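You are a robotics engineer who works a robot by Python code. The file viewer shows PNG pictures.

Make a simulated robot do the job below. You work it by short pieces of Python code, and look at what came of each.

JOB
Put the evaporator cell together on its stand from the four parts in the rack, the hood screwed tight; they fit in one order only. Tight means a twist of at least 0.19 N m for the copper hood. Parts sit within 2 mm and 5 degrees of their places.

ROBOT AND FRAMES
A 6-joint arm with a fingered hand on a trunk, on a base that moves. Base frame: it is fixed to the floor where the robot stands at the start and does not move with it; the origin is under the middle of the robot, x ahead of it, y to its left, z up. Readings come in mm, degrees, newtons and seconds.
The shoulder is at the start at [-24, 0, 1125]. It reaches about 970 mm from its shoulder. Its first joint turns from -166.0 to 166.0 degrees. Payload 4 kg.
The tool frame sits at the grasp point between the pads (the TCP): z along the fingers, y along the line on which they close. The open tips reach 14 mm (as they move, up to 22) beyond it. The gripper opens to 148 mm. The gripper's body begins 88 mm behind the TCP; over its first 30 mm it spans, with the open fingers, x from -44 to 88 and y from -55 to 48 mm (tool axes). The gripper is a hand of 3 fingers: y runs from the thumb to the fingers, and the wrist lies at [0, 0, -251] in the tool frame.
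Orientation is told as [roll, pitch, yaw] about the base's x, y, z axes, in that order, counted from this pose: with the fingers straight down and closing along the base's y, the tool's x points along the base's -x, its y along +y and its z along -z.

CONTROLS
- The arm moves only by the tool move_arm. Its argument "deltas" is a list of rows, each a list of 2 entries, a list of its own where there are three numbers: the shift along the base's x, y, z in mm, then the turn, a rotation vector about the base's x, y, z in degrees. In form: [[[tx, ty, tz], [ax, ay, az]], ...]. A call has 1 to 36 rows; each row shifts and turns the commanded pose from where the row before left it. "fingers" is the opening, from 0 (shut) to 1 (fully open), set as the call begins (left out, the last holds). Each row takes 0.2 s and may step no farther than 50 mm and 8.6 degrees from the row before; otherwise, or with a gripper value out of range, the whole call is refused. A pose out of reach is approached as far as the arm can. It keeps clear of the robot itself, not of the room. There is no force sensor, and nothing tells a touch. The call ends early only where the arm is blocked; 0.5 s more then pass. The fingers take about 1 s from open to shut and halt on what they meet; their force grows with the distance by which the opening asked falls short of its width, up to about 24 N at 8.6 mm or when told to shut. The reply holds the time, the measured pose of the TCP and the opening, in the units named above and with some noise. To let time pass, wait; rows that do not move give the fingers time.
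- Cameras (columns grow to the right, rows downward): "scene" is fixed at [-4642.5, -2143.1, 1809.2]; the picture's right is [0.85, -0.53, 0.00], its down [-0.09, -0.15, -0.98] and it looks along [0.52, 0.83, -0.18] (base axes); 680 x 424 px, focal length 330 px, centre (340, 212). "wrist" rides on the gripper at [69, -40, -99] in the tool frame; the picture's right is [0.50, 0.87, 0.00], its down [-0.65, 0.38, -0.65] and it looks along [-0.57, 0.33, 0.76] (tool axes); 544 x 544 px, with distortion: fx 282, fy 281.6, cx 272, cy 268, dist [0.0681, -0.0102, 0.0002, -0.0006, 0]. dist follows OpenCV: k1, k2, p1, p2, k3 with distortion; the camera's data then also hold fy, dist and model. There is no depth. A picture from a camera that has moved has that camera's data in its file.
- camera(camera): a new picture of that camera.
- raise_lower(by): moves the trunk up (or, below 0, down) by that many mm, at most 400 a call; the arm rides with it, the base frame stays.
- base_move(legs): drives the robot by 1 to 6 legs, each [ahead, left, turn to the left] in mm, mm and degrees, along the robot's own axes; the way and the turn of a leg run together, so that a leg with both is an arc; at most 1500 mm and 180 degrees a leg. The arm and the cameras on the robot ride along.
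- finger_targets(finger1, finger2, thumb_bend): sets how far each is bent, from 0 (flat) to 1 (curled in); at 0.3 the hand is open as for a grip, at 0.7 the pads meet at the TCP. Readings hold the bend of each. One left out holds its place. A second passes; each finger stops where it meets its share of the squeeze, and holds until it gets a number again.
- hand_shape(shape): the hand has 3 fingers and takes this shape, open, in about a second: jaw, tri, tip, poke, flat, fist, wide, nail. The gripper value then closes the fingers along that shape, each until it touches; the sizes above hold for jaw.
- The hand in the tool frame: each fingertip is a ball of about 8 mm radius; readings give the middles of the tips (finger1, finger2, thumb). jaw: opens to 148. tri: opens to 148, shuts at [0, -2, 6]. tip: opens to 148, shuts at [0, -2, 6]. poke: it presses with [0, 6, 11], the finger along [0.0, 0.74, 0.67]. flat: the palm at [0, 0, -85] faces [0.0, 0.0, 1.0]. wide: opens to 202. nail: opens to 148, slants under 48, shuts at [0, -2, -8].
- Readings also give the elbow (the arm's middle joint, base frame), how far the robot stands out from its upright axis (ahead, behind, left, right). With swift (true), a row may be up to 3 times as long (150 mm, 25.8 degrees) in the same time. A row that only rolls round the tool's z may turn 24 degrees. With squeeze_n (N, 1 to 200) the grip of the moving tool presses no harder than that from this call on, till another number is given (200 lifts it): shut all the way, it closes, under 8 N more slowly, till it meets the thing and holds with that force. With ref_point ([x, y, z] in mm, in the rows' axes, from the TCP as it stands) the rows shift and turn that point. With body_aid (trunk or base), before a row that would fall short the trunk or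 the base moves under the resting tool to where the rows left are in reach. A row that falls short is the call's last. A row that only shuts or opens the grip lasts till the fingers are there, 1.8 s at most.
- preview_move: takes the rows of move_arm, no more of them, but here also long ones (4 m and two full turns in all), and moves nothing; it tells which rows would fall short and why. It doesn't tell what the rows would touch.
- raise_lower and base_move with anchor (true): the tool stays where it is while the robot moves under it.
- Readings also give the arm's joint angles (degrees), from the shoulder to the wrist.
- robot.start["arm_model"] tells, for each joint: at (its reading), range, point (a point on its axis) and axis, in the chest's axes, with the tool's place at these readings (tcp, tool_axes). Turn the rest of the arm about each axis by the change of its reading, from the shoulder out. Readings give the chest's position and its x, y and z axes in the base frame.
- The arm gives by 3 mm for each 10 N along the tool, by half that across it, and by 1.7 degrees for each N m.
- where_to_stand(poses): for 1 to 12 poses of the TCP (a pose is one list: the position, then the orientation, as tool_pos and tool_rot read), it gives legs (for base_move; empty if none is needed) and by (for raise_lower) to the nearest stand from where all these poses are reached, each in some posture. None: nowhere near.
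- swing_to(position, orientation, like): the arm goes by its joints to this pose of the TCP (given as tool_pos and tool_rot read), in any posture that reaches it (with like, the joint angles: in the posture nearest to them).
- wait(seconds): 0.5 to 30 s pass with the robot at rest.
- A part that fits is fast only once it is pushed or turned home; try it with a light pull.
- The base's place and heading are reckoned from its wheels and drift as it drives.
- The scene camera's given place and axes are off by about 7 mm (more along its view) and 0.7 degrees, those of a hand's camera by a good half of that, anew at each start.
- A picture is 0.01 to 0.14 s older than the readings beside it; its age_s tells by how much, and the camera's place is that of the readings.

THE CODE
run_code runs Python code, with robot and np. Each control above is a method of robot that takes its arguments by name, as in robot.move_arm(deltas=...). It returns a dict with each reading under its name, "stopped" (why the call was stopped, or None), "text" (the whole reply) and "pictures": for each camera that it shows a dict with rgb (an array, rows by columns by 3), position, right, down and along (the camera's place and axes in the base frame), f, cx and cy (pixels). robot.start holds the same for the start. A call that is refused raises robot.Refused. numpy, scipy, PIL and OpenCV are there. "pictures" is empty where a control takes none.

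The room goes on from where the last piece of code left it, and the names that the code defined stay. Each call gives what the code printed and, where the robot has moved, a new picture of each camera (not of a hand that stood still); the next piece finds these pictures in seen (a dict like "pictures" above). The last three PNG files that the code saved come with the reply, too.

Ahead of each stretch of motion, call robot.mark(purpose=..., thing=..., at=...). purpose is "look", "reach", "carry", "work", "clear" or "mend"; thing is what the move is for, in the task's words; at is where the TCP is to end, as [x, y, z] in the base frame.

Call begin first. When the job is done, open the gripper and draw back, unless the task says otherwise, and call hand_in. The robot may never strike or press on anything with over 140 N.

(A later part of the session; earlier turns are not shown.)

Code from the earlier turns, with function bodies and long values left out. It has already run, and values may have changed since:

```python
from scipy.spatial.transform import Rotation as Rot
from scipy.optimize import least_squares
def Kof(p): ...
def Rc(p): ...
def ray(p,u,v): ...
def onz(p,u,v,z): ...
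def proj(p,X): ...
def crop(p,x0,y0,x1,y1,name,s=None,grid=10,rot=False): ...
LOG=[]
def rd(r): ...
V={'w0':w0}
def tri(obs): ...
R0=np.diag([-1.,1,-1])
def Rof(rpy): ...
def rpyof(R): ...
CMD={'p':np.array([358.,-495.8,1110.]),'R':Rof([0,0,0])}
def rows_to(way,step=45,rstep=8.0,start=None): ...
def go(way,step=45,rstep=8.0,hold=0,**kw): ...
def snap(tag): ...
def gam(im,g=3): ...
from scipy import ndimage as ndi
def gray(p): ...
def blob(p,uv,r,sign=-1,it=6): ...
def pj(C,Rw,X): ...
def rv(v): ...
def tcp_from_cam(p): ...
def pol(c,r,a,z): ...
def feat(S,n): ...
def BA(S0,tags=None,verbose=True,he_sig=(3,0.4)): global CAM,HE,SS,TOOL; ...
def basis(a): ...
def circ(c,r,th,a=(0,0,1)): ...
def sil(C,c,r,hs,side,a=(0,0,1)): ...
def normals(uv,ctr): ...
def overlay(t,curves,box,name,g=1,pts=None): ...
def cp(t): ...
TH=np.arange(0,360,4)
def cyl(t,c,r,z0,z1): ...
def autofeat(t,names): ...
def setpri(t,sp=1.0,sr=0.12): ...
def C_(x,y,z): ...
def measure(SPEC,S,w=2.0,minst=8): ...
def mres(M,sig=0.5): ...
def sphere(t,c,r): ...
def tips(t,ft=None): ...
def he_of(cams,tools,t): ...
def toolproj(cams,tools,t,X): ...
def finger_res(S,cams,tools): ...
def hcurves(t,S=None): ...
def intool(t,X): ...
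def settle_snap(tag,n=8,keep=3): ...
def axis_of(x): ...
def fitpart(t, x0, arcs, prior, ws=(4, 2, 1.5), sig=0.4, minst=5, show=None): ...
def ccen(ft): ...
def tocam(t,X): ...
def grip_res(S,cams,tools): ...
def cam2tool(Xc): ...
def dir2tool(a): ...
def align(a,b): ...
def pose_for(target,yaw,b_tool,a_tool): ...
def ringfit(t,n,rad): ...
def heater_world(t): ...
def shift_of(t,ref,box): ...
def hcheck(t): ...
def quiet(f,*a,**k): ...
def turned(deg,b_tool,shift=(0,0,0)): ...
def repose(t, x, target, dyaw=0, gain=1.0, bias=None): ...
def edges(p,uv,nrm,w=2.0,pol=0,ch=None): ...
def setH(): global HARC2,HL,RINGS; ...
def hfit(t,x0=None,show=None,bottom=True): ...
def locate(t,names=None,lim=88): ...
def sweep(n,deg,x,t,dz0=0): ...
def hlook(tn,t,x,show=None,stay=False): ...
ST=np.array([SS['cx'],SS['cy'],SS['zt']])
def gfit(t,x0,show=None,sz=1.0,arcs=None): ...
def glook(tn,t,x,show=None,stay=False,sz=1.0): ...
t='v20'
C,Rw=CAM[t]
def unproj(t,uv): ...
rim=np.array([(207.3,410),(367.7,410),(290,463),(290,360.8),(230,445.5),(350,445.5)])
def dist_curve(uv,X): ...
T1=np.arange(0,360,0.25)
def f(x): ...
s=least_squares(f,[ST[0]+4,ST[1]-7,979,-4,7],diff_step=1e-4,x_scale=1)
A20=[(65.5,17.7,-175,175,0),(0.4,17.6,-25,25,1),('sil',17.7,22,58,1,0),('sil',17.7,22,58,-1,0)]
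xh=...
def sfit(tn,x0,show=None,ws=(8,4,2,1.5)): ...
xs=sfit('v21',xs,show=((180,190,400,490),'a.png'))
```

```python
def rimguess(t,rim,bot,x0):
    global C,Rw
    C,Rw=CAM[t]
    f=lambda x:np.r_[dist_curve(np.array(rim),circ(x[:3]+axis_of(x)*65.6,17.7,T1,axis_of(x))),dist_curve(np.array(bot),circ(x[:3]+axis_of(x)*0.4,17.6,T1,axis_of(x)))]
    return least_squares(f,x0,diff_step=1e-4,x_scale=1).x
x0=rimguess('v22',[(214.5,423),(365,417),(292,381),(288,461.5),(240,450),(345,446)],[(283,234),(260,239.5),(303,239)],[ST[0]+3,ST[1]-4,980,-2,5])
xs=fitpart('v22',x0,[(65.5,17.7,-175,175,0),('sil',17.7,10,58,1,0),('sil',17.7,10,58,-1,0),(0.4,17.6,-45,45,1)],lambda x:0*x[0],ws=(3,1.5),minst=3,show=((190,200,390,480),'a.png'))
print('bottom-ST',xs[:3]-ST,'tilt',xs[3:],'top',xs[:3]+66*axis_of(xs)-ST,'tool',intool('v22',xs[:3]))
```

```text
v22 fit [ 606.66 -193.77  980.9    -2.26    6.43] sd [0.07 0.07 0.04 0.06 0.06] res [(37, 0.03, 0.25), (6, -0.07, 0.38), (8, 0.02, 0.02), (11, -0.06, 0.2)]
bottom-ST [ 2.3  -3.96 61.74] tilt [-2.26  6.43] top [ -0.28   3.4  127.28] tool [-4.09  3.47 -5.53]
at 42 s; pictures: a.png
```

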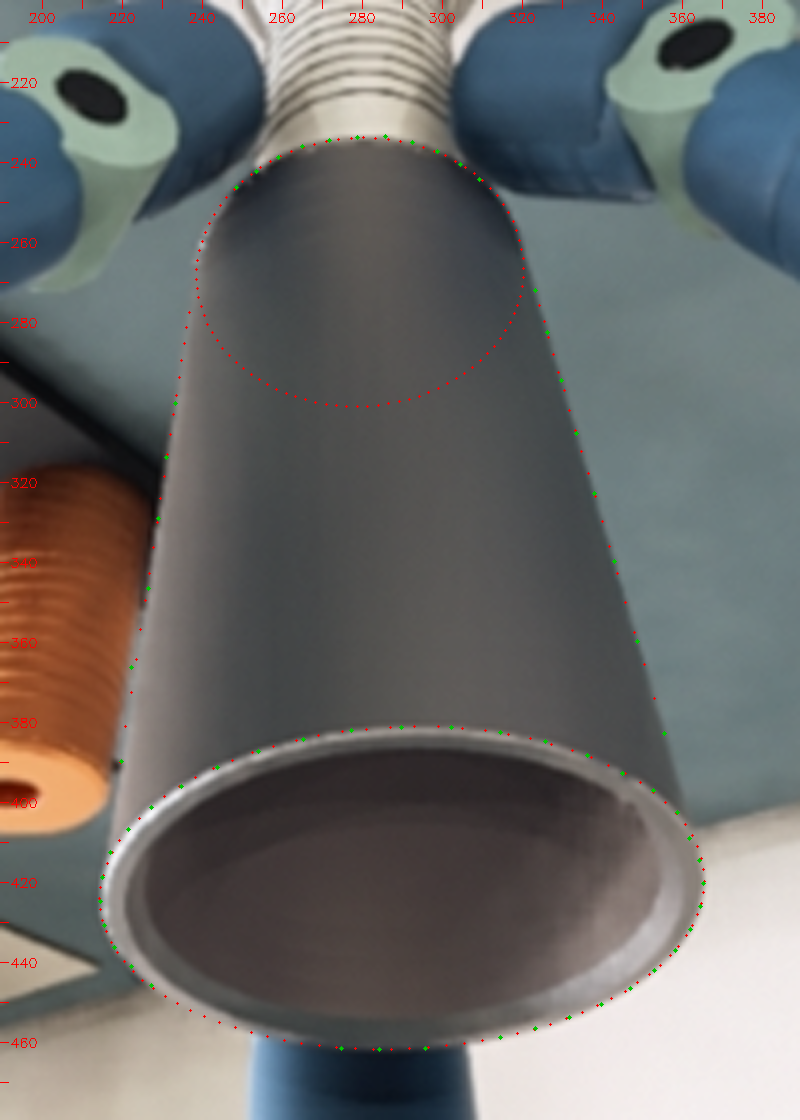

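```python
r=go([(CMD['p']+[0,0,-6],None,1.2)],hold=2)
quiet(settle_snap,'v23',6,2); quiet(locate,'v23')
x0=[*(ST+[2.3,-4,59.7]),0,0]
xs=fitpart('v23',x0,[(65.5,17.7,-175,175,0),('sil',17.7,10,58,1,0),('sil',17.7,10,58,-1,0),(0.4,17.6,-45,45,1)],lambda x:0*x[0],ws=(6,3,1.5),minst=3,show=((190,200,390,500),'a.png'))
print('bottom-ST',xs[:3]-ST,'tilt',xs[3:],'top',xs[:3]+66*axis_of(xs)-ST,'tool',intool('v23',xs[:3]))
```

```text
{'stopped': None, 'time': 43.9, 'tool_pos': [604.2, -189.1, 969.2], 'tool_rot': [-0.6, -0.3, -90.0], 'grip_width': 31.5, 'bend': [0.65, 0.64, 0.62], 'fingertips': [[17.2, 9.7, 4.3], [-18.5, 10.1, 3.9], [0.4, -20.7, 5.3]], 'joint angles': [6.5, 27.1, 0.0, 95.1, 0.6, 50.9, -6.8], 'robot x, y, heading': [100.1, -129.4, -0.3]}
  cmd [ 603.29 -190.18  969.44] [ -0.59  -0.35 -90.  ] err [ 0.91  1.08 -0.24]
v23 fit [ 606.57 -193.47  979.07    0.53   -0.98] sd [0.08 0.07 0.04 0.07 0.09] res [(38, -0.07, 0.72), (8, -0.01, 0.42), (8, -0.06, 0.3), (11, 0.05, 0.2)]
bottom-ST [ 2.21 -3.66 59.91] tilt [ 0.53 -0.98] top [  2.82  -4.79 125.9 ] tool [ -3.32   3.64 -10.14]
at 44 s; pictures: scene, wrist, a.png
```

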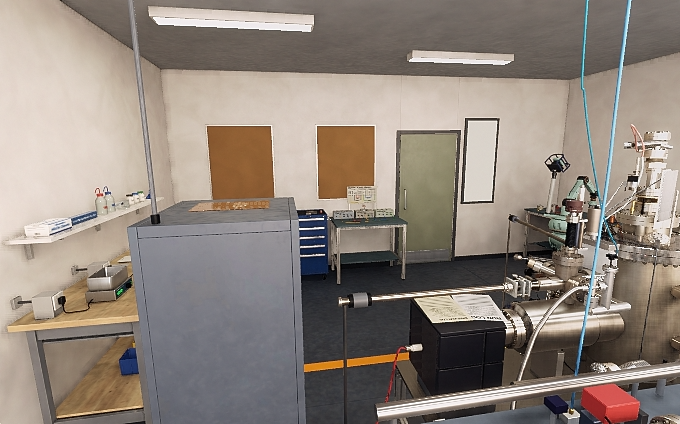

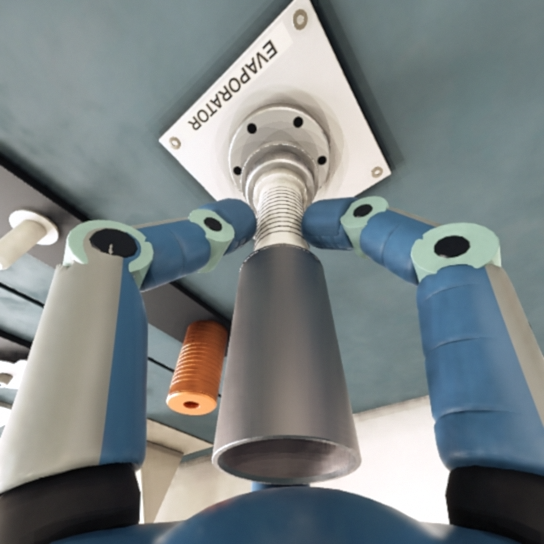

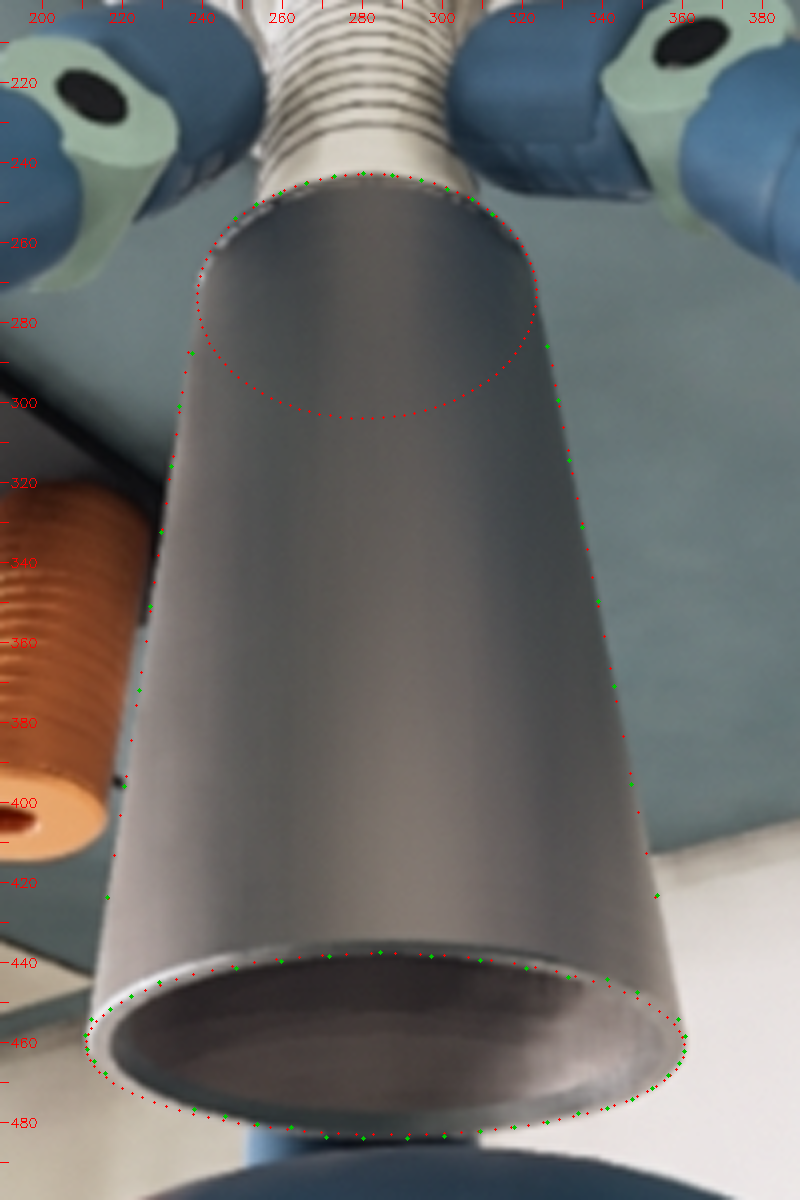

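```python
AM=robot.start['arm_model']
def FK(q,r=None):
    r=r or LOG[-1]; Rch=np.array(r['chest axes']).T; pch=np.array(r['chest position'])
    P=np.array(AM['tcp'],float); R=np.array(AM['tool_axes'],float).T; pts=[np.array(p,float) for p in AM['point']]
    Rt=np.eye(3); tt=np.zeros(3); J=[]
    for i in range(7):
        J.append(pch+Rch@(Rt@pts[i]+tt))
        if i==2: continue
        a=np.array(AM['axis'][i]); Ri=rv(a/np.linalg.norm(a)*(q[i]-AM['at'][i])); ti=pts[i]-Ri@pts[i]
        tt=Rt@ti+tt; Rt=Rt@Ri
    return pch+Rch@(Rt@P+tt),Rch@Rt@R,J
r=LOG[-1]; print(r['chest position'],r['chest axes']); p_,R_,J=FK(r['joint angles']); print(p_,rpyof(R_),r['tool_pos'],J[3],r['elbow'])
def IK(p,R,q0):
    q0=np.array(q0,float)
    def f(q):
        a,B,_=FK(q); return np.r_[a-p,Rot.from_matrix(B@R.T).as_rotvec(degrees=True)*3,(q-q0)*0.003]
    return least_squares(f,q0).x
def Rside(psi,roll=0,pitch=90):
    # pitch 90: fingers horizontal along azimuth psi; roll 0: camera below, 180: camera above
    return rv([0,0,psi])@rv([0,-pitch,0])@R0@rv([0,0,roll])
print(Rside(0).round(2))
SH=ST+np.array([2.6,-4.4,58.2])
for psi in(-6.6,-22,-35):
    q=np.array(r['joint angles']); print('psi',psi)
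    for p,R in [(SH+[0,0,92],Rof([0,0,-75])),(SH+[-30,10,92],Rside(psi,50,25)),(SH+[-55,20,70],Rside(psi,25,55)),(SH+[-55,22,28],Rside(psi,0)),(SH+[0,19,28],Rside(psi,0)),(SH+[0,19,60],Rside(psi,0)),(SH+[0,0,70],Rside(psi,90)),(SH+[0,-19,60],Rside(psi,179)),(SH+[0,-19,-26],Rside(psi,179))]:
        q=IK(p,R,q); print('  ',q.round(0),'wrist',FK(q)[2][5].round(0),'elbow',FK(q)[2][3].round(0))
```

```text
[45.0, -129.2, 1128.6] [[0.9912, 0.0005, -0.1323], [-0.0005, 1.0, -0.0001], [0.1323, 0.0001, 0.9912]]
[ 602.68 -188.85  968.45] [ -0.7   -0.32 -90.  ] [604.2, -189.1, 969.2] [ 317.86 -152.24 1410.97] [318.8, -154.6, 1410.6]
[[-0.  0.  1.]
 [ 0.  1.  0.]
 [-1.  0. -0.]]
psi -6.6
   [  7.  20.  -0.  88.   1.  64. -23.] wrist [ 607. -194. 1320.] elbow [ 283. -151. 1438.]
   [  7.   3.  -0. 118.   2.  26. -41.] wrist [ 472. -172. 1297.] elbow [ 182. -136. 1485.]
   [  5.   1.  -0. 146.   2. -30. -66.] wrist [ 348. -151. 1191.] elbow [ 169. -133. 1489.]
   [   3.   41.    0.  151.    3. -109.  -88.] wrist [ 303. -143. 1005.] elbow [ 380. -145. 1345.]
   [  3.  39.   0. 142.   3. -99. -89.] wrist [ 358. -146. 1005.] elbow [ 374. -145. 1353.]
   [  3.  33.   0. 144.   3. -94. -89.] wrist [ 358. -146. 1037.] elbow [ 346. -143. 1385.]
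   [  7.  31.   0. 144.  -0. -92.   1.] wrist [ 358. -165. 1047.] elbow [ 336. -157. 1394.]
   [ 11.  33.   0. 143.  -4. -94.  90.] wrist [ 358. -184. 1037.] elbow [ 343. -173. 1385.]
   [  10.   50.    0.  137.   -4. -104.   89.] wrist [ 358. -184.  951.] elbow [ 405. -185. 1296.]
psi -22
   [  7.  20.  -0.  88.   1.  64. -23.] wrist [ 607. -194. 1320.] elbow [ 283. -151. 1438.]
   [  2.   4.  -0. 117. -17.  28.  -7.] wrist [ 479. -145. 1297.] elbow [ 186. -132. 1484.]
   [  -7.    3.   -0.  144. -135.   35.   92.] wrist [ 362.  -97. 1191.] elbow [ 179. -123. 1486.]
   [ -11.   40.   -0.  147. -146.  103.   97.] wrist [ 319.  -78. 1005.] elbow [ 372.  -77. 1349.]
   [  -9.   39.   -0.  139. -149.   95.   92.] wrist [ 374.  -81. 1005.] elbow [ 371.  -89. 1353.]
   [  -9.   33.   -0.  141. -149.   92.   90.] wrist [ 374.  -81. 1037.] elbow [ 345.  -93. 1384.]
   [  -5.   31.    0.  141. -153.   90.  179.] wrist [ 374. -100. 1047.] elbow [ 338. -108. 1393.]
   [  -2.   33.    0.  141. -156.   92.  270.] wrist [ 375. -119. 1037.] elbow [ 347. -122. 1384.]
   [  -2.   49.    0.  135. -156.  101.  274.] wrist [ 375. -119.  951.] elbow [ 409. -120. 1297.]
psi -35
   [  7.  20.  -0.  88.   1.  64. -23.] wrist [ 607. -194. 1320.] elbow [ 283. -151. 1438.]
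   [ -1.   5.   0. 115. -27.  34.  16.] wrist [ 490. -123. 1297.] elbow [ 195. -128. 1481.]
   [ -14.    6.    0.  139. -109.   42.   82.] wrist [ 384.  -56. 1191.] elbow [ 198. -111. 1480.]
   [ -19.   40.    0.  141. -125.   97.   95.] wrist [ 347.  -28. 1005.] elbow [ 360.  -40. 1353.]
   [ -16.   40.    0.  132. -129.   91.   88.] wrist [ 402.  -31. 1005.] elbow [ 366.  -55. 1351.]
   [ -16.   34.    0.  134. -129.   89.   85.] wrist [ 402.  -31. 1037.] elbow [ 344.  -61. 1379.]
   [ -13.   32.   -0.  135. -132.   88.  175.] wrist [ 402.  -50. 1047.] elbow [ 338.  -76. 1388.]
   [ -10.   34.   -0.  136. -135.   89.  266.] wrist [ 402.  -69. 1037.] elbow [ 348.  -87. 1380.]
   [ -10.   49.   -0.  130. -135.   96.  273.] wrist [402. -69. 951.] elbow [ 404.  -77. 1299.]
at 44 s; pictures: none, as the robot has not moved
```

```python
def handpts(r1,r2,r3):
    out=[]
    for (dx,dy),r in zip([(.866,.5),(-.866,.5),(0,-1)],(r1,r2,r3)):
        ch=[(r+2.5,4,10.5),(r+8,-8,11),(r+14,-20,12),(0.5*r+42,-33,13),(0.3*r+52,-46,15),(0.15*r+48,-65,16),(42,-85,18)]
        out+=[(a*dx,a*dy,z,s) for a,z,s in ch]
    out+=[(69,-40,-105,28)]+[(0,0,z,55) for z in(-140,-170,-200,-251)]
    return np.array(out)
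def clearance(rows,obst,hp,start=None):
    p=(start or CMD)['p'].copy(); R=(start or CMD)['R'].copy(); out=[]
    for d,a in rows:
        p=p+d; R=rv(a)@R; X=p+hp[:,:3]@R.T; c=[]
        for (cx,cy,rr,z0,z1) in obst:
            dr=np.hypot(X[:,0]-cx,X[:,1]-cy)-rr; dz=np.maximum(X[:,2]-z1,z0-X[:,2])
            c.append(np.min(np.where((dr>0)&(dz>0),np.hypot(dr,dz),np.maximum(dr,dz))-hp[:,3]))
        c.append(np.min(X[:,2]-hp[:,3])-858); out.append(c)
    return np.array(out)
def joints(rows,q0=None,start=None):
    p=(start or CMD)['p'].copy(); R=(start or CMD)['R'].copy(); q=np.array(q0 if q0 is not None else LOG[-1]['joint angles']); Q=[]
    for d,a in rows: p=p+d; R=rv(a)@R; q=IK(p,R,q); Q.append(q)
    return np.array(Q)
PSI=-35; RS=Rside(PSI,0)
GP=SH+[0,0,29]-RS@np.array([0,-19.5,3])   # grasp pose: shield axis at tool y=-19.5, z=3
PRE=GP-RS@np.array([0,0,48])
way=[(SH+[-1,1,2],Rof([0,0,-88]),10),(SH+[-1,1,50],Rof([0,0,-80]),30),(SH+[-2,3,96],Rof([0,0,-68]),30),(SH+[-28,28,100],Rside(PSI,20,28)),(SH+[-42,52,72],Rside(PSI,6,62)),(PRE,RS)]
rows,_,_=rows_to(way); print(len(rows),GP,PRE)
OB=[(SH[0],SH[1],18,SH[2],SH[2]+67),(ST[0],ST[1],24,850,977)]
print(np.c_[clearance(rows,OB,handpts(45,45,45)),joints(rows)].round(0))
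print(robot.preview_move(deltas=rows)['text'])
```

```text
19 [ 615.69 -176.52 1006.36] [ 576.37 -148.99 1006.36]
[[   8.   11.  102.    7.   27.   -0.   95.    1.   51.   -8.]
 [  12.   11.  107.    7.   26.   -0.   94.    1.   52.  -10.]
 [  18.   20.  131.    7.   24.   -0.   93.    1.   55.  -14.]
 [  18.   40.  155.    7.   23.   -0.   92.    1.   58.  -18.]
 [  17.   62.  178.    7.   21.   -0.   90.    1.   61.  -24.]
 [  26.   84.  201.    7.   20.   -0.   88.    1.   64.  -29.]
 [  26.   84.  199.    4.   15.   -0.   96.   -4.   56.  -27.]
 [  29.   84.  196.    2.   11.   -0.  103.  -11.   48.  -23.]
 [  35.   84.  194.   -1.    7.   -0.  110.  -20.   40.  -16.]
 [  40.   85.  191.   -5.    4.   -0.  116.  -33.   34.   -5.]
 [  39.   79.  181.   -8.    4.   -0.  122.  -52.   32.   12.]
 [  39.   73.  172.  -12.    4.   -0.  126.  -72.   33.   31.]
 [  39.   69.  162.  -15.    5.   -0.  131.  -89.   37.   48.]
 [  39.   65.  154.  -18.    8.   -0.  134. -102.   44.   60.]
 [  41.   62.  145.  -21.   11.   -0.  138. -111.   53.   69.]
 [  37.   50.  123.  -22.   18.   -0.  139. -116.   63.   77.]
 [  33.   39.   98.  -23.   25.   -0.  139. -120.   74.   83.]
 [  30.   31.   74.  -22.   32.   -0.  138. -122.   84.   87.]
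 [  26.   25.   51.  -22.   40.   -0.  136. -123.   94.   91.]]
every row is in reach
fingertips at the last pose, as now bent (base frame): [[586.0, -143.0, 989.0], [586.0, -143.0, 1024.0], [569.0, -168.0, 1006.0]]
at 44 s; pictures: scene, wrist
```

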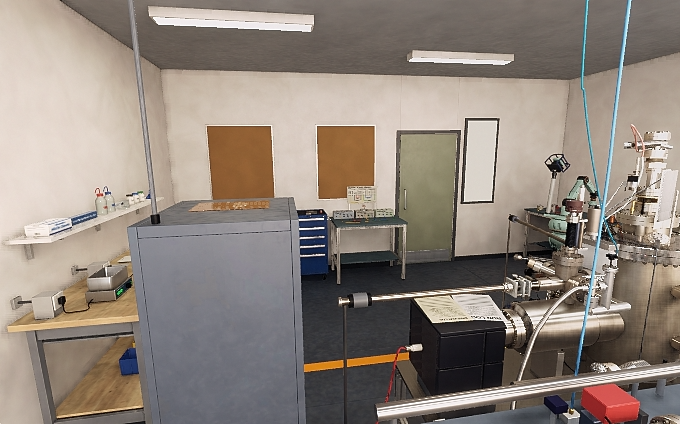

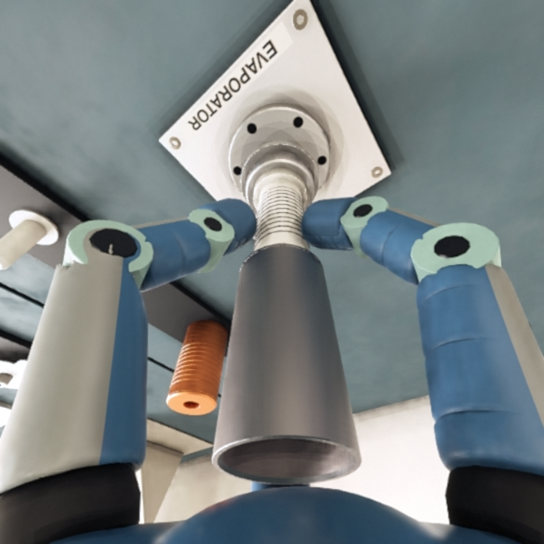

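```python
r=go([],hold=2,fingers=42/148)
quiet(settle_snap,'v24',6,2); quiet(locate,'v24')
x2=fitpart('v24',xs,[(65.5,17.7,60,300,0),('sil',17.7,10,58,1,0),('sil',17.7,10,58,-1,0),(0.4,17.6,-45,45,1)],lambda x:0*x[0],ws=(3,1.5),minst=3)
print('bottom-ST',x2[:3]-ST,'tilt',x2[3:], 'px change',shift_of('v24','v23',(225,425,350,486)))
```

```text
{'stopped': None, 'time': 44.9, 'tool_pos': [604.0, -189.3, 969.0], 'tool_rot': [-0.6, -0.3, -90.0], 'grip_width': 42.4, 'bend': [0.58, 0.59, 0.59], 'fingertips': [[25.5, 15.6, 6.0], [-24.4, 13.9, 6.2], [0.1, -29.2, 5.9]], 'joint angles': [6.5, 27.1, 0.0, 95.1, 0.6, 50.9, -6.8], 'robot x, y, heading': [100.1, -129.4, -0.3]}
  cmd [ 603.29 -190.18  969.44] [ -0.59  -0.35 -90.  ] err [ 0.71  0.88 -0.44]
v24 fit [ 606.97 -194.69  979.07    0.1     2.8 ] sd [0.14 0.24 0.07 0.2  0.42] res [(16, -0.05, 0.68), (8, 0.16, 0.13), (1, 0.94, 0.0), (7, -0.06, 0.74)]
bottom-ST [ 2.61 -4.88 59.91] tilt [0.1 2.8] px change [9.35 2.8 ]
at 45 s; pictures: scene, wrist
```

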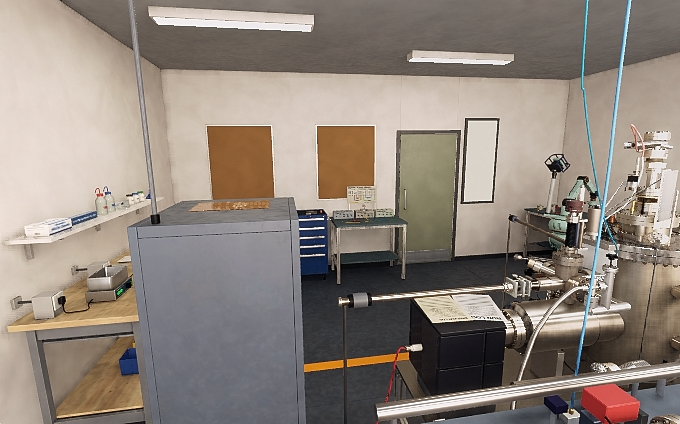

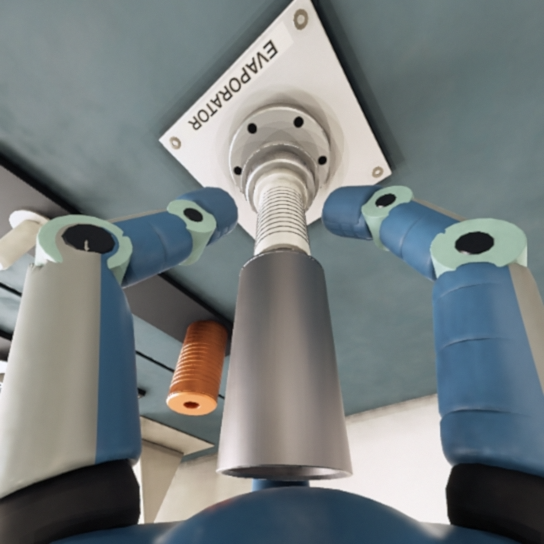

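```python
crop(gam(V['v24']['rgb'],0.7),190,200,390,500,'b.png')
x0=rimguess('v24',[(217,470),(352,472),(285,465),(285,481)],[(283,250),(260,255),(305,255)],[ST[0]+3,ST[1]-4,977,3,-6]); print(x0[:3]-ST,x0[3:])
x2=fitpart('v24',x0,[(65.5,17.7,60,300,0),('sil',17.7,10,62,1,0),('sil',17.7,10,62,-1,0),(0.4,17.6,-55,55,1)],lambda x:0*x[0],ws=(3,1.5),minst=3,show=((190,200,390,500),'a.png'))
print('bottom-ST',x2[:3]-ST,'tilt',x2[3:],intool('v24',x2[:3]))
```

```text
[ 3.18 -5.01 59.72] [ 3.92 -7.4 ]
v24 fit [ 606.83 -193.87  979.01    3.88   -7.61] sd [0.09 0.12 0.05 0.12 0.16] res [(29, -0.01, 0.59), (8, 0.18, 0.24), (8, 0.46, 0.39), (11, -0.27, 0.5)]
bottom-ST [ 2.47 -4.06 59.85] tilt [ 3.88 -7.61] [ -3.51   4.03 -10.35]
at 45 s; pictures: b.png, a.png
```

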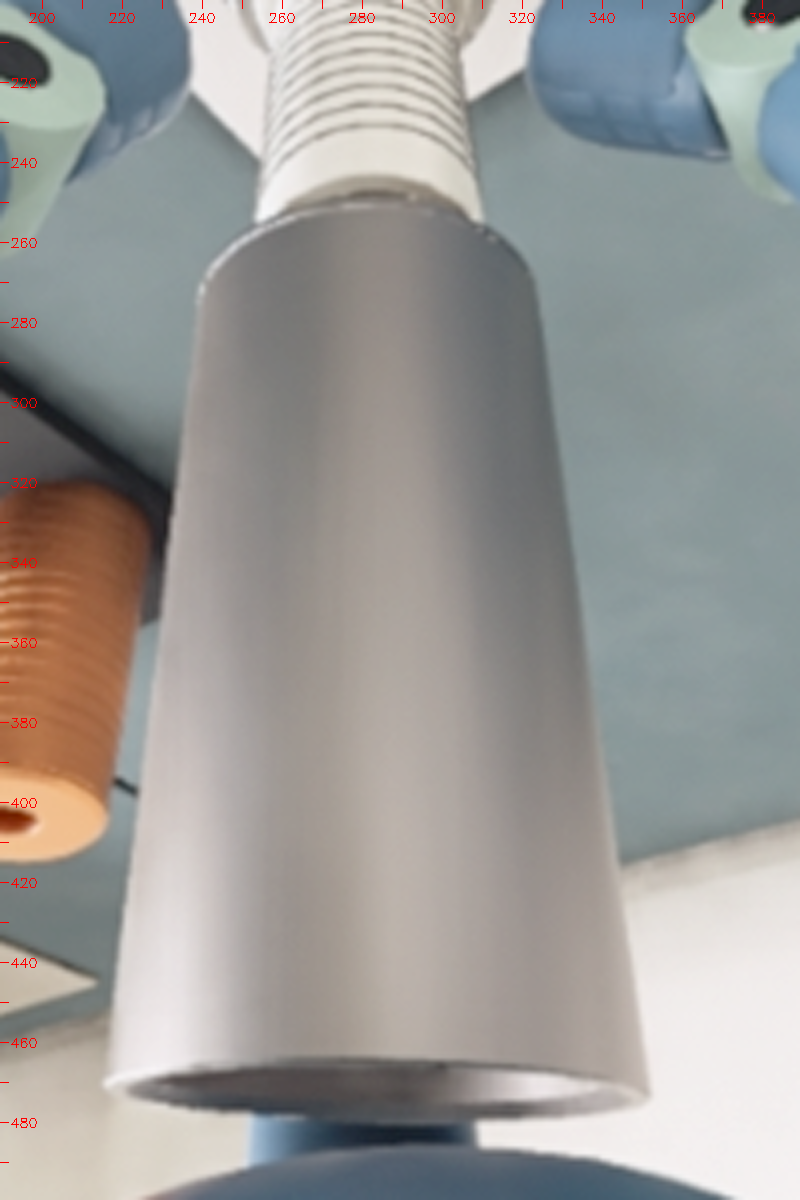

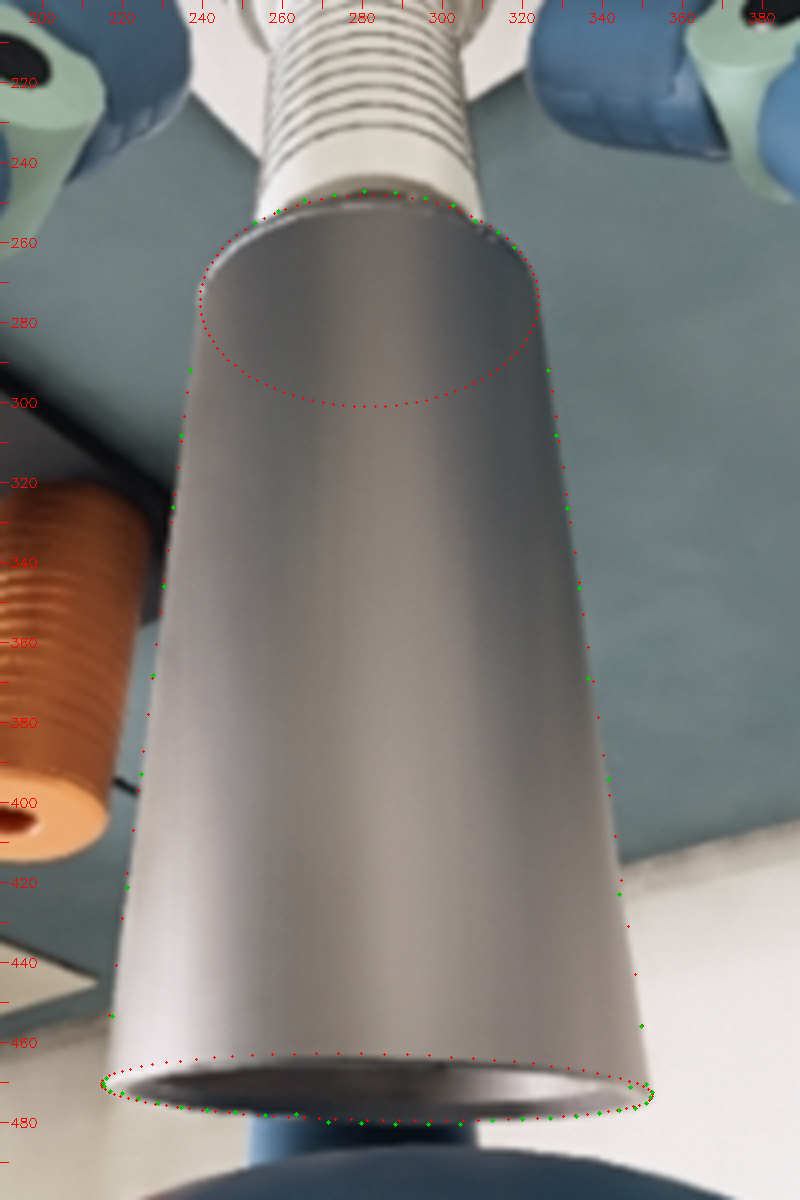

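```python
def toolray(t,uv):
    return (CAM[t][0]-TOOL[t][0])@TOOL[t][1], ray(cp(t),*uv)@TOOL[t][1]
def onplane(t,uv,d,off):
    o,v=toolray(t,uv); d=np.array([*d,0.]); n=np.array([-d[1],d[0],0]); n*=np.sign(n@o); s=(off-o@n)/(v@n); X=o+v*s; return X@d,X[2]
def dot(t,uv): return blob(V[t],uv,16,-1)
for t,f1,th in [('v24',[(383,200),(475,242)],[(193,213),(88,238)]),('v23',[(363,210),(451,246)],[(213,223),(115,241)]),('v17',[(405,192),(500,239)],[(175,206),(65,235)]),('v3',[(517,153)],[(44,150),(25,232)])]:
    print(t,V[t]['r']['fingertips'])
    print('   f1',[np.round(onplane(t,u,(.866,.5),10),1) for u in f1],' thumb',[np.round(onplane(t,u,(0,-1),10),1) for u in th])
# pad outline of finger1 seen in v24 / v17
print([np.round(onplane('v24',u,(.866,.5),3),1) for u in [(322,212),(326,228),(340,235),(355,238),(371,239),(378,246),(395,258),(430,275)]])
p=robot.camera(camera='wrist')['pictures']['wrist']; V['tmp']=p; print(shift_of('tmp','v24',(225,425,350,486)))
crop(gam(V['v24']['rgb'],0.8),310,170,530,320,'a.png')
crop(gam(V['v24']['rgb'],0.8),235,225,330,290,'b.png')
```

```text
v24 [[25.5, 15.6, 6.0], [-24.4, 13.9, 6.2], [0.1, -29.2, 5.9]]
   f1 [array([ 44.9, -11.9]), array([ 56.3, -43.3])]  thumb [array([ 38.6, -15.2]), array([ 57.2, -42.9])]
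v23 [[17.2, 9.7, 4.3], [-18.5, 10.1, 3.9], [0.4, -20.7, 5.3]]
   f1 [array([ 38.1, -12.3]), array([ 52. , -41.9])]  thumb [array([ 31.6, -15.5]), array([ 52.5, -40.7])]
v17 [[31.4, 17.9, 4.2], [-30.9, 18.1, 6.3], [-0.8, -36.4, 5.9]]
   f1 [array([ 51.4, -12.9]), array([ 60.2, -44.9])]  thumb [array([ 44.3, -15.9]), array([ 61. , -44.5])]
v3 [[71.9, 40.8, 5.3], [-71.6, 41.1, 5.9], [-0.1, -82.2, 5.7]]
   f1 [array([ 77.8, -18.1])]  thumb [array([ 78.1, -18.1]), array([ 66.4, -47.5])]
[array([23.6,  9.5]), array([23.5, -2.8]), array([ 27.8, -10.7]), array([ 32.3, -15.8]), array([ 36.8, -19.6]), array([ 37.8, -24.2]), array([ 40.6, -32. ]), array([ 46. , -42.3])]
[-0. -0.]
at 45 s; pictures: a.png, b.png
```

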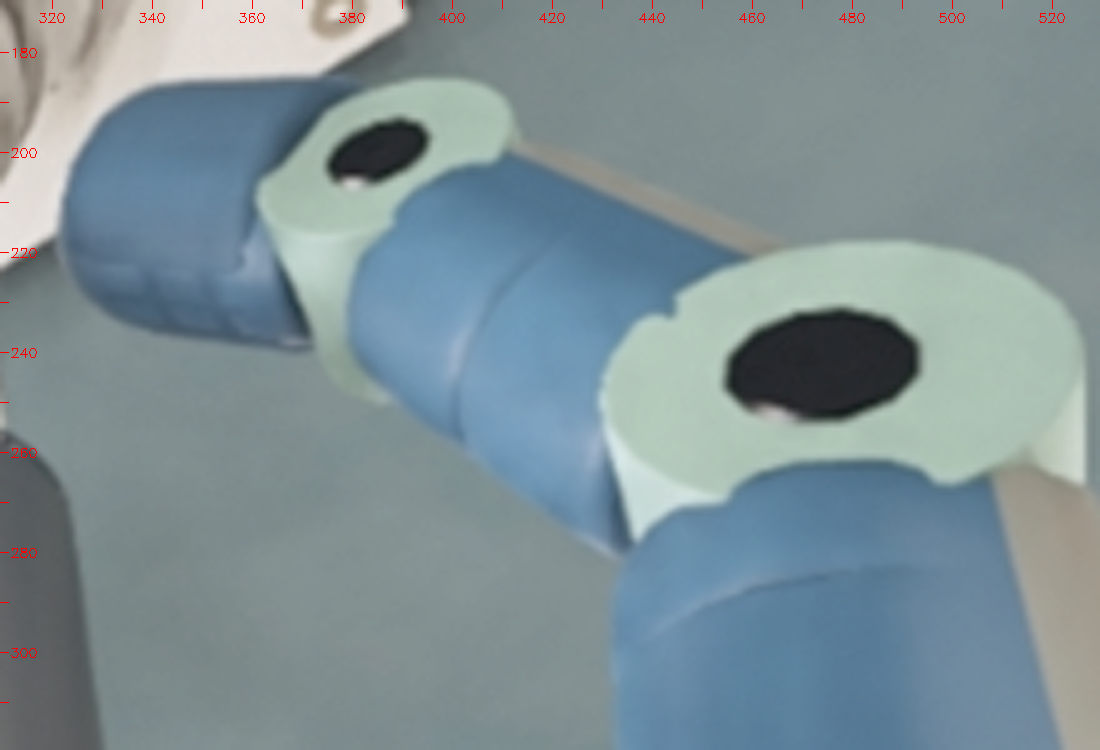

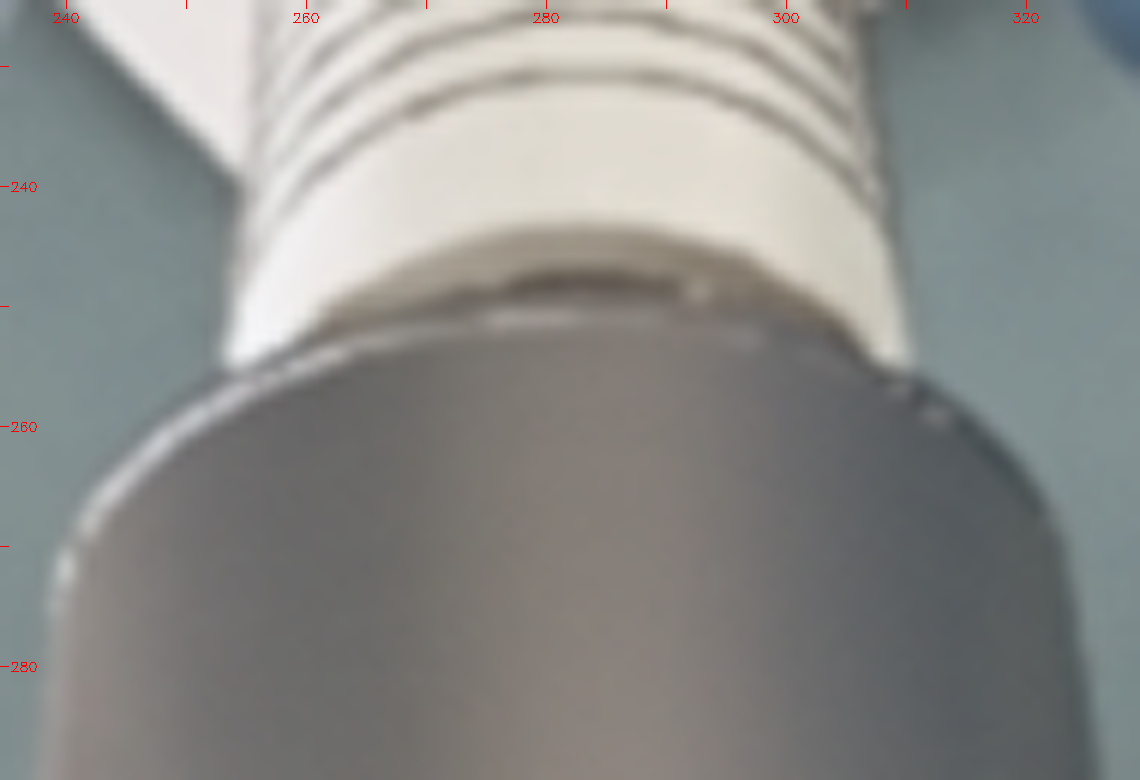

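```python
u120=np.array([np.cos(np.radians(120)),np.sin(np.radians(120)),0])
r=go([(CMD['p']+4*u120,None,1.0)],hold=2)
def sfit(tn,x0,show=None,ws=(3,1.5),new=True):
    if new: quiet(settle_snap,tn,6,2); quiet(locate,tn)
    best=None
    for tl in(-8,-5,-2.5,0,2.5,5,8):
        for of in (0,2.5,5):
            g=[*(ST+[0,0,59.8+max(tl,0)*0.25]-of*u120),*(tl*u120[:2])]
            a=axis_of(g); C=CAM[tn][0]
            cur=np.r_[circ(np.array(g[:3])+65.5*a,17.7,TH,a),sil(C,g[:3],17.7,np.linspace(5,62,30),1,a),sil(C,g[:3],17.7,np.linspace(5,62,30),-1,a)]
            uv=pj(*CAM[tn],cur); gm=ndi.gaussian_gradient_magnitude(gray(V[tn]),1.5)
            sc=ndi.map_coordinates(gm,uv.T[::-1],order=1).mean()
            if best is None or sc>best[0]: best=(sc,g)
    x=fitpart(tn,best[1] if x0 is None else x0,[(65.5,17.7,60,300,0),('sil',17.7,10,62,1,0),('sil',17.7,10,62,-1,0),(0.4,17.6,-55,55,1)],lambda x:0*x[0],ws=(5,)+ws,minst=3,show=show)
    print('bottom-ST',x[:3]-ST,'tilt',x[3:],'in tool',intool(tn,x[:3])); return x
xs=sfit('v25',None,show=((190,190,390,500),'a.png'))
```

```text
{'stopped': None, 'time': 46.2, 'tool_pos': [602.3, -188.1, 970.6], 'tool_rot': [-0.6, -0.3, -90.0], 'grip_width': 42.4, 'bend': [0.59, 0.59, 0.58], 'fingertips': [[25.5, 15.6, 6.0], [-24.4, 13.9, 6.2], [0.1, -29.2, 5.9]], 'joint angles': [6.2, 26.8, 0.0, 95.6, 0.5, 50.7, -6.4], 'robot x, y, heading': [100.1, -129.4, -0.3]}
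  cmd [ 601.29 -186.72  969.44] [ -0.59  -0.35 -90.  ] err [ 1.01 -1.38  1.16]
v25 fit [ 606.56 -193.73  978.98    2.4    -4.79] sd [0.1  0.12 0.04 0.11 0.16] res [(28, -0.03, 0.61), (8, 0.11, 0.22), (7, 0.36, 0.16), (12, -0.29, 0.58)]
bottom-ST [ 2.2  -3.91 59.83] tilt [ 2.4  -4.79] in tool [ -6.38   5.67 -10.16]
at 46 s; pictures: scene, wrist, a.png
```

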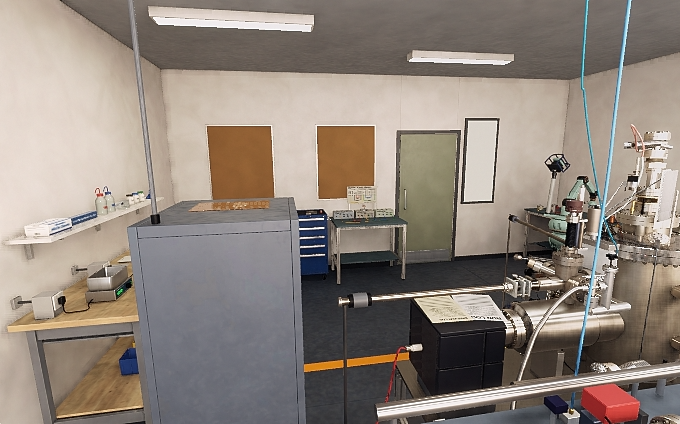

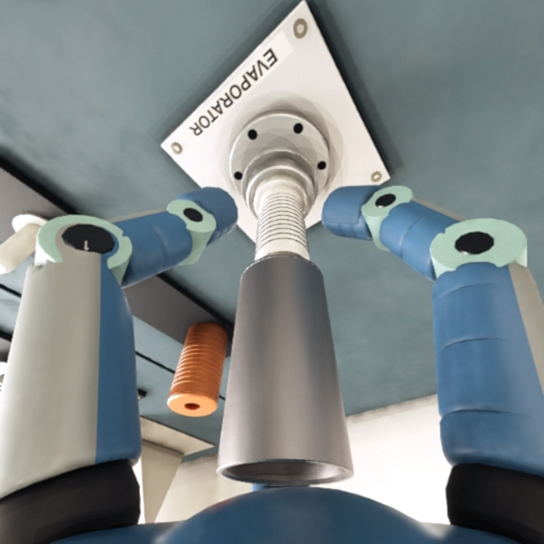

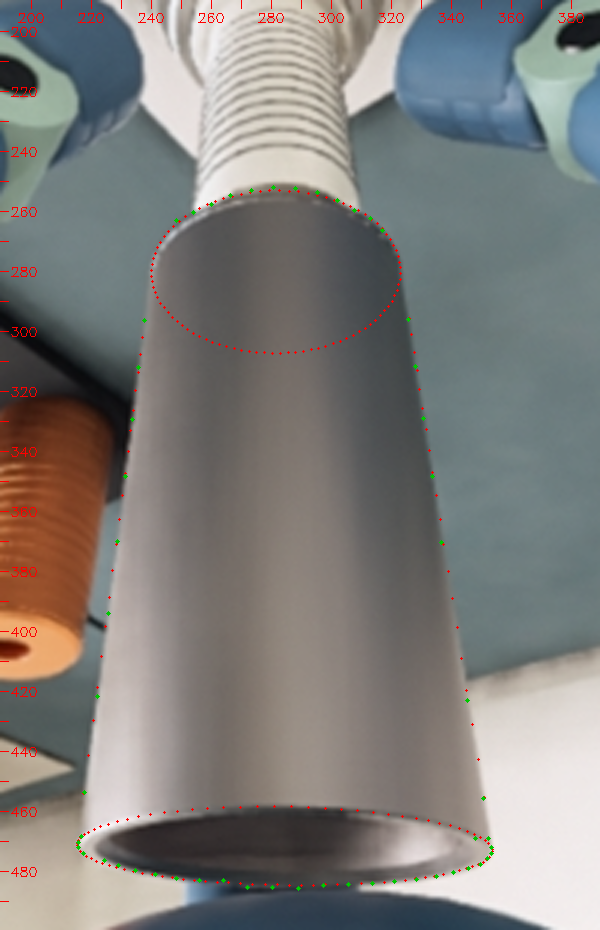

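```python
r=go([(CMD['p']+5*u120+[0,0,3],None,1.0)],hold=2)
xs=sfit('v26',None,show=((190,190,390,500),'a.png'))
```

```text
{'stopped': None, 'time': 48.0, 'tool_pos': [599.9, -183.6, 972.6], 'tool_rot': [-0.6, -0.3, -90.0], 'grip_width': 42.4, 'bend': [0.59, 0.58, 0.58], 'fingertips': [[25.5, 15.6, 6.0], [-26.4, 14.7, 6.7], [0.1, -29.2, 5.9]], 'joint angles': [5.8, 26.3, 0.0, 96.1, 0.5, 50.7, -6.0], 'robot x, y, heading': [100.1, -129.4, -0.3]}
  cmd [ 598.79 -182.39  972.44] [ -0.59  -0.35 -90.  ] err [ 1.11 -1.21  0.16]
v26 fit [ 606.8  -193.78  979.16   -0.54    0.39] sd [0.13 0.11 0.05 0.18 0.22] res [(27, 0.02, 0.71), (8, 0.09, 0.61), (8, 0.36, 0.26), (11, 0.02, 0.48)]
bottom-ST [ 2.44 -3.96 60.01] tilt [-0.54  0.39] in tool [-10.45   8.03  -7.78]
at 48 s; pictures: scene, wrist, a.png
```

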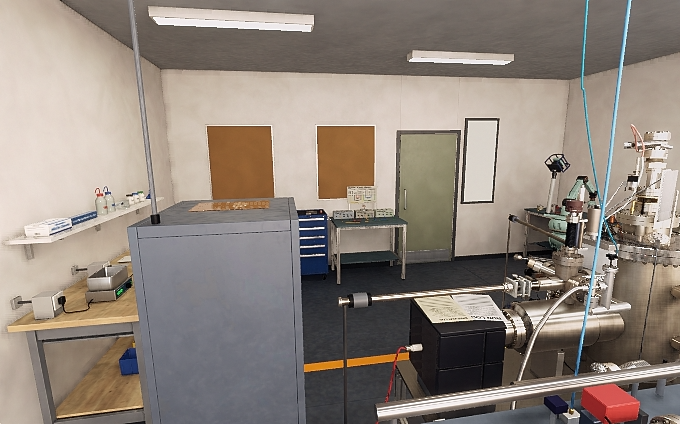

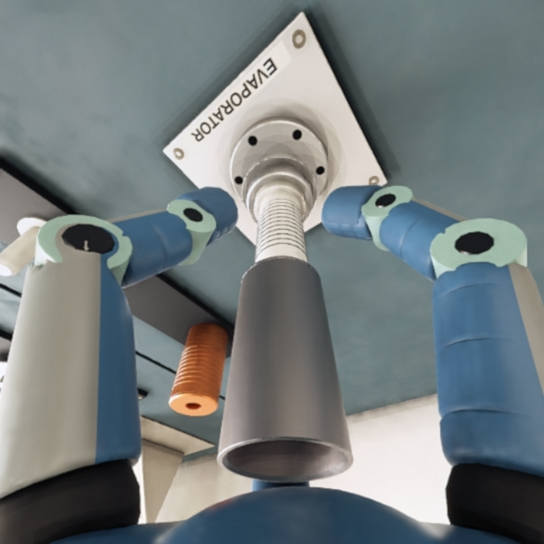

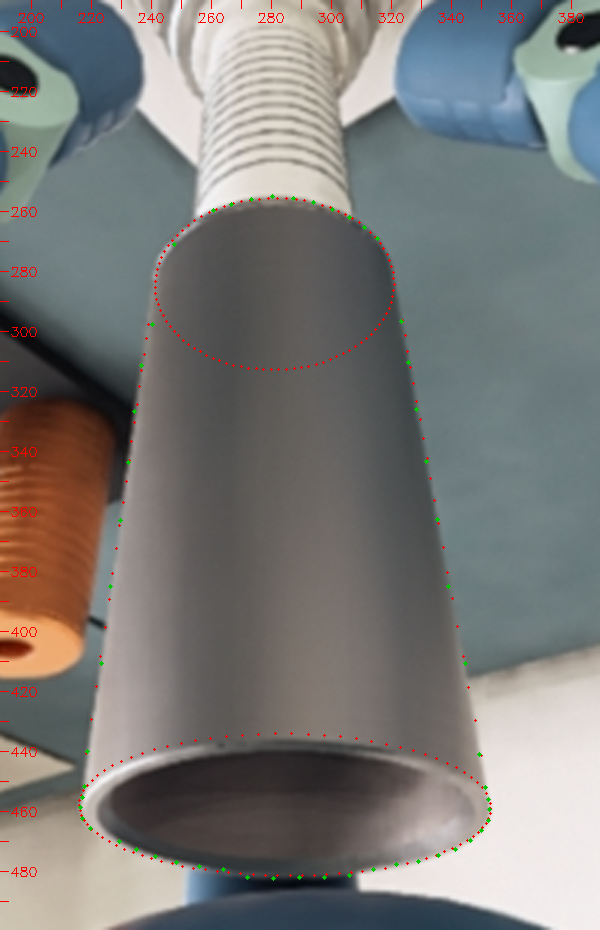

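```python
r=go([(CMD['p']+3*u120+[0,0,2],None,1.0)],hold=2)
xs=sfit('v27',None,show=((190,190,390,500),'a.png'))
print(TOOL['v27'][0]-ST)
```

```text
{'stopped': None, 'time': 49.3, 'tool_pos': [597.9, -179.6, 973.2], 'tool_rot': [-0.6, -0.3, -90.0], 'grip_width': 42.4, 'bend': [0.59, 0.58, 0.58], 'fingertips': [[25.5, 15.6, 6.0], [-26.4, 14.7, 6.7], [0.1, -29.2, 5.9]], 'joint angles': [5.6, 25.9, 0.0, 96.5, 0.5, 50.7, -5.7], 'robot x, y, heading': [100.1, -129.4, -0.3]}
  cmd [ 597.29 -179.79  974.44] [ -0.59  -0.35 -90.  ] err [ 0.61  0.19 -1.24]
v27 fit [ 605.59 -191.56  979.31   -0.59    0.64] sd [0.1  0.09 0.04 0.12 0.14] res [(28, 0.02, 0.68), (7, -0.03, 0.24), (7, 0.31, 0.1), (11, 0.0, 0.62)]
bottom-ST [ 1.23 -1.75 60.15] tilt [-0.59  0.64] in tool [-10.81   8.65  -6.37]
[-7.49  9.04 53.81]
at 49 s; pictures: scene, wrist, a.png
```

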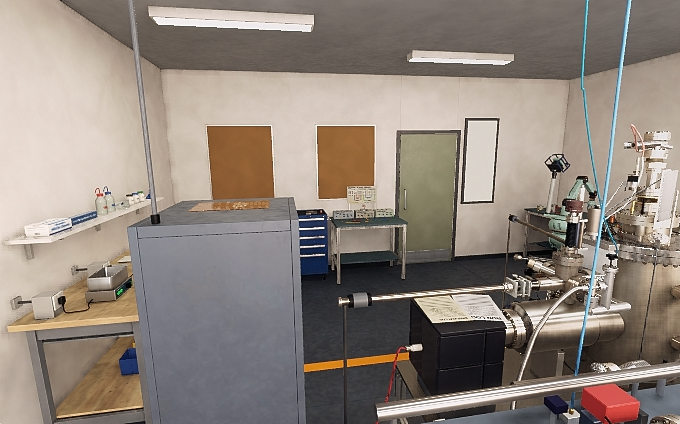

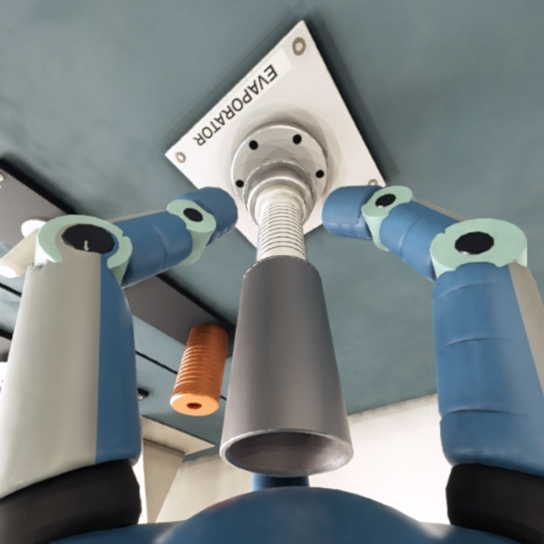

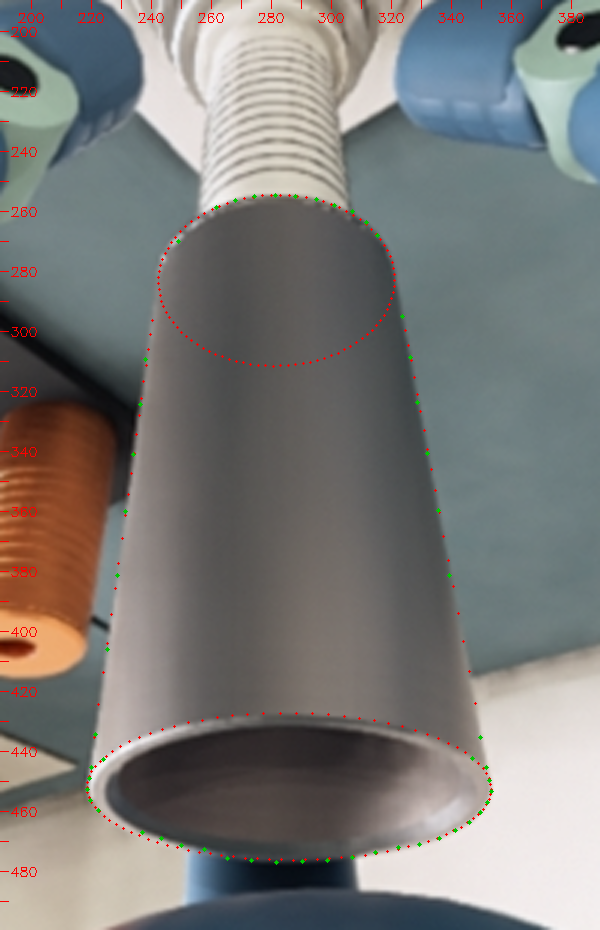

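```python
r=go([(CMD['p']+[0,0,4],None,1.4)],hold=2)
xs=sfit('v28',None,show=((190,190,390,500),'a.png'))
print(TOOL['v28'][0]-ST)
```

```text
{'stopped': None, 'time': 50.4, 'tool_pos': [597.7, -180.5, 977.5], 'tool_rot': [-0.6, -0.3, -90.1], 'grip_width': 42.7, 'bend': [0.59, 0.59, 0.58], 'fingertips': [[25.5, 15.6, 6.0], [-25.3, 13.8, 5.0], [0.1, -29.2, 5.9]], 'joint angles': [5.6, 25.6, 0.0, 96.3, 0.5, 51.2, -5.8], 'robot x, y, heading': [100.1, -129.4, -0.3]}
  cmd [ 597.29 -179.79  978.44] [ -0.59  -0.35 -90.  ] err [ 0.41 -0.71 -0.94]
v28 fit [ 605.08 -190.37  981.18   -4.01    6.17] sd [0.1  0.09 0.04 0.11 0.12] res [(26, -0.01, 0.24), (7, -0.04, 0.7), (8, 0.28, 0.37), (13, 0.06, 0.62)]
bottom-ST [ 0.72 -0.55 62.02] tilt [-4.01  6.17] in tool [-9.07  8.2  -4.14]
[-7.52  8.5  57.92]
at 50 s; pictures: scene, wrist, a.png
```

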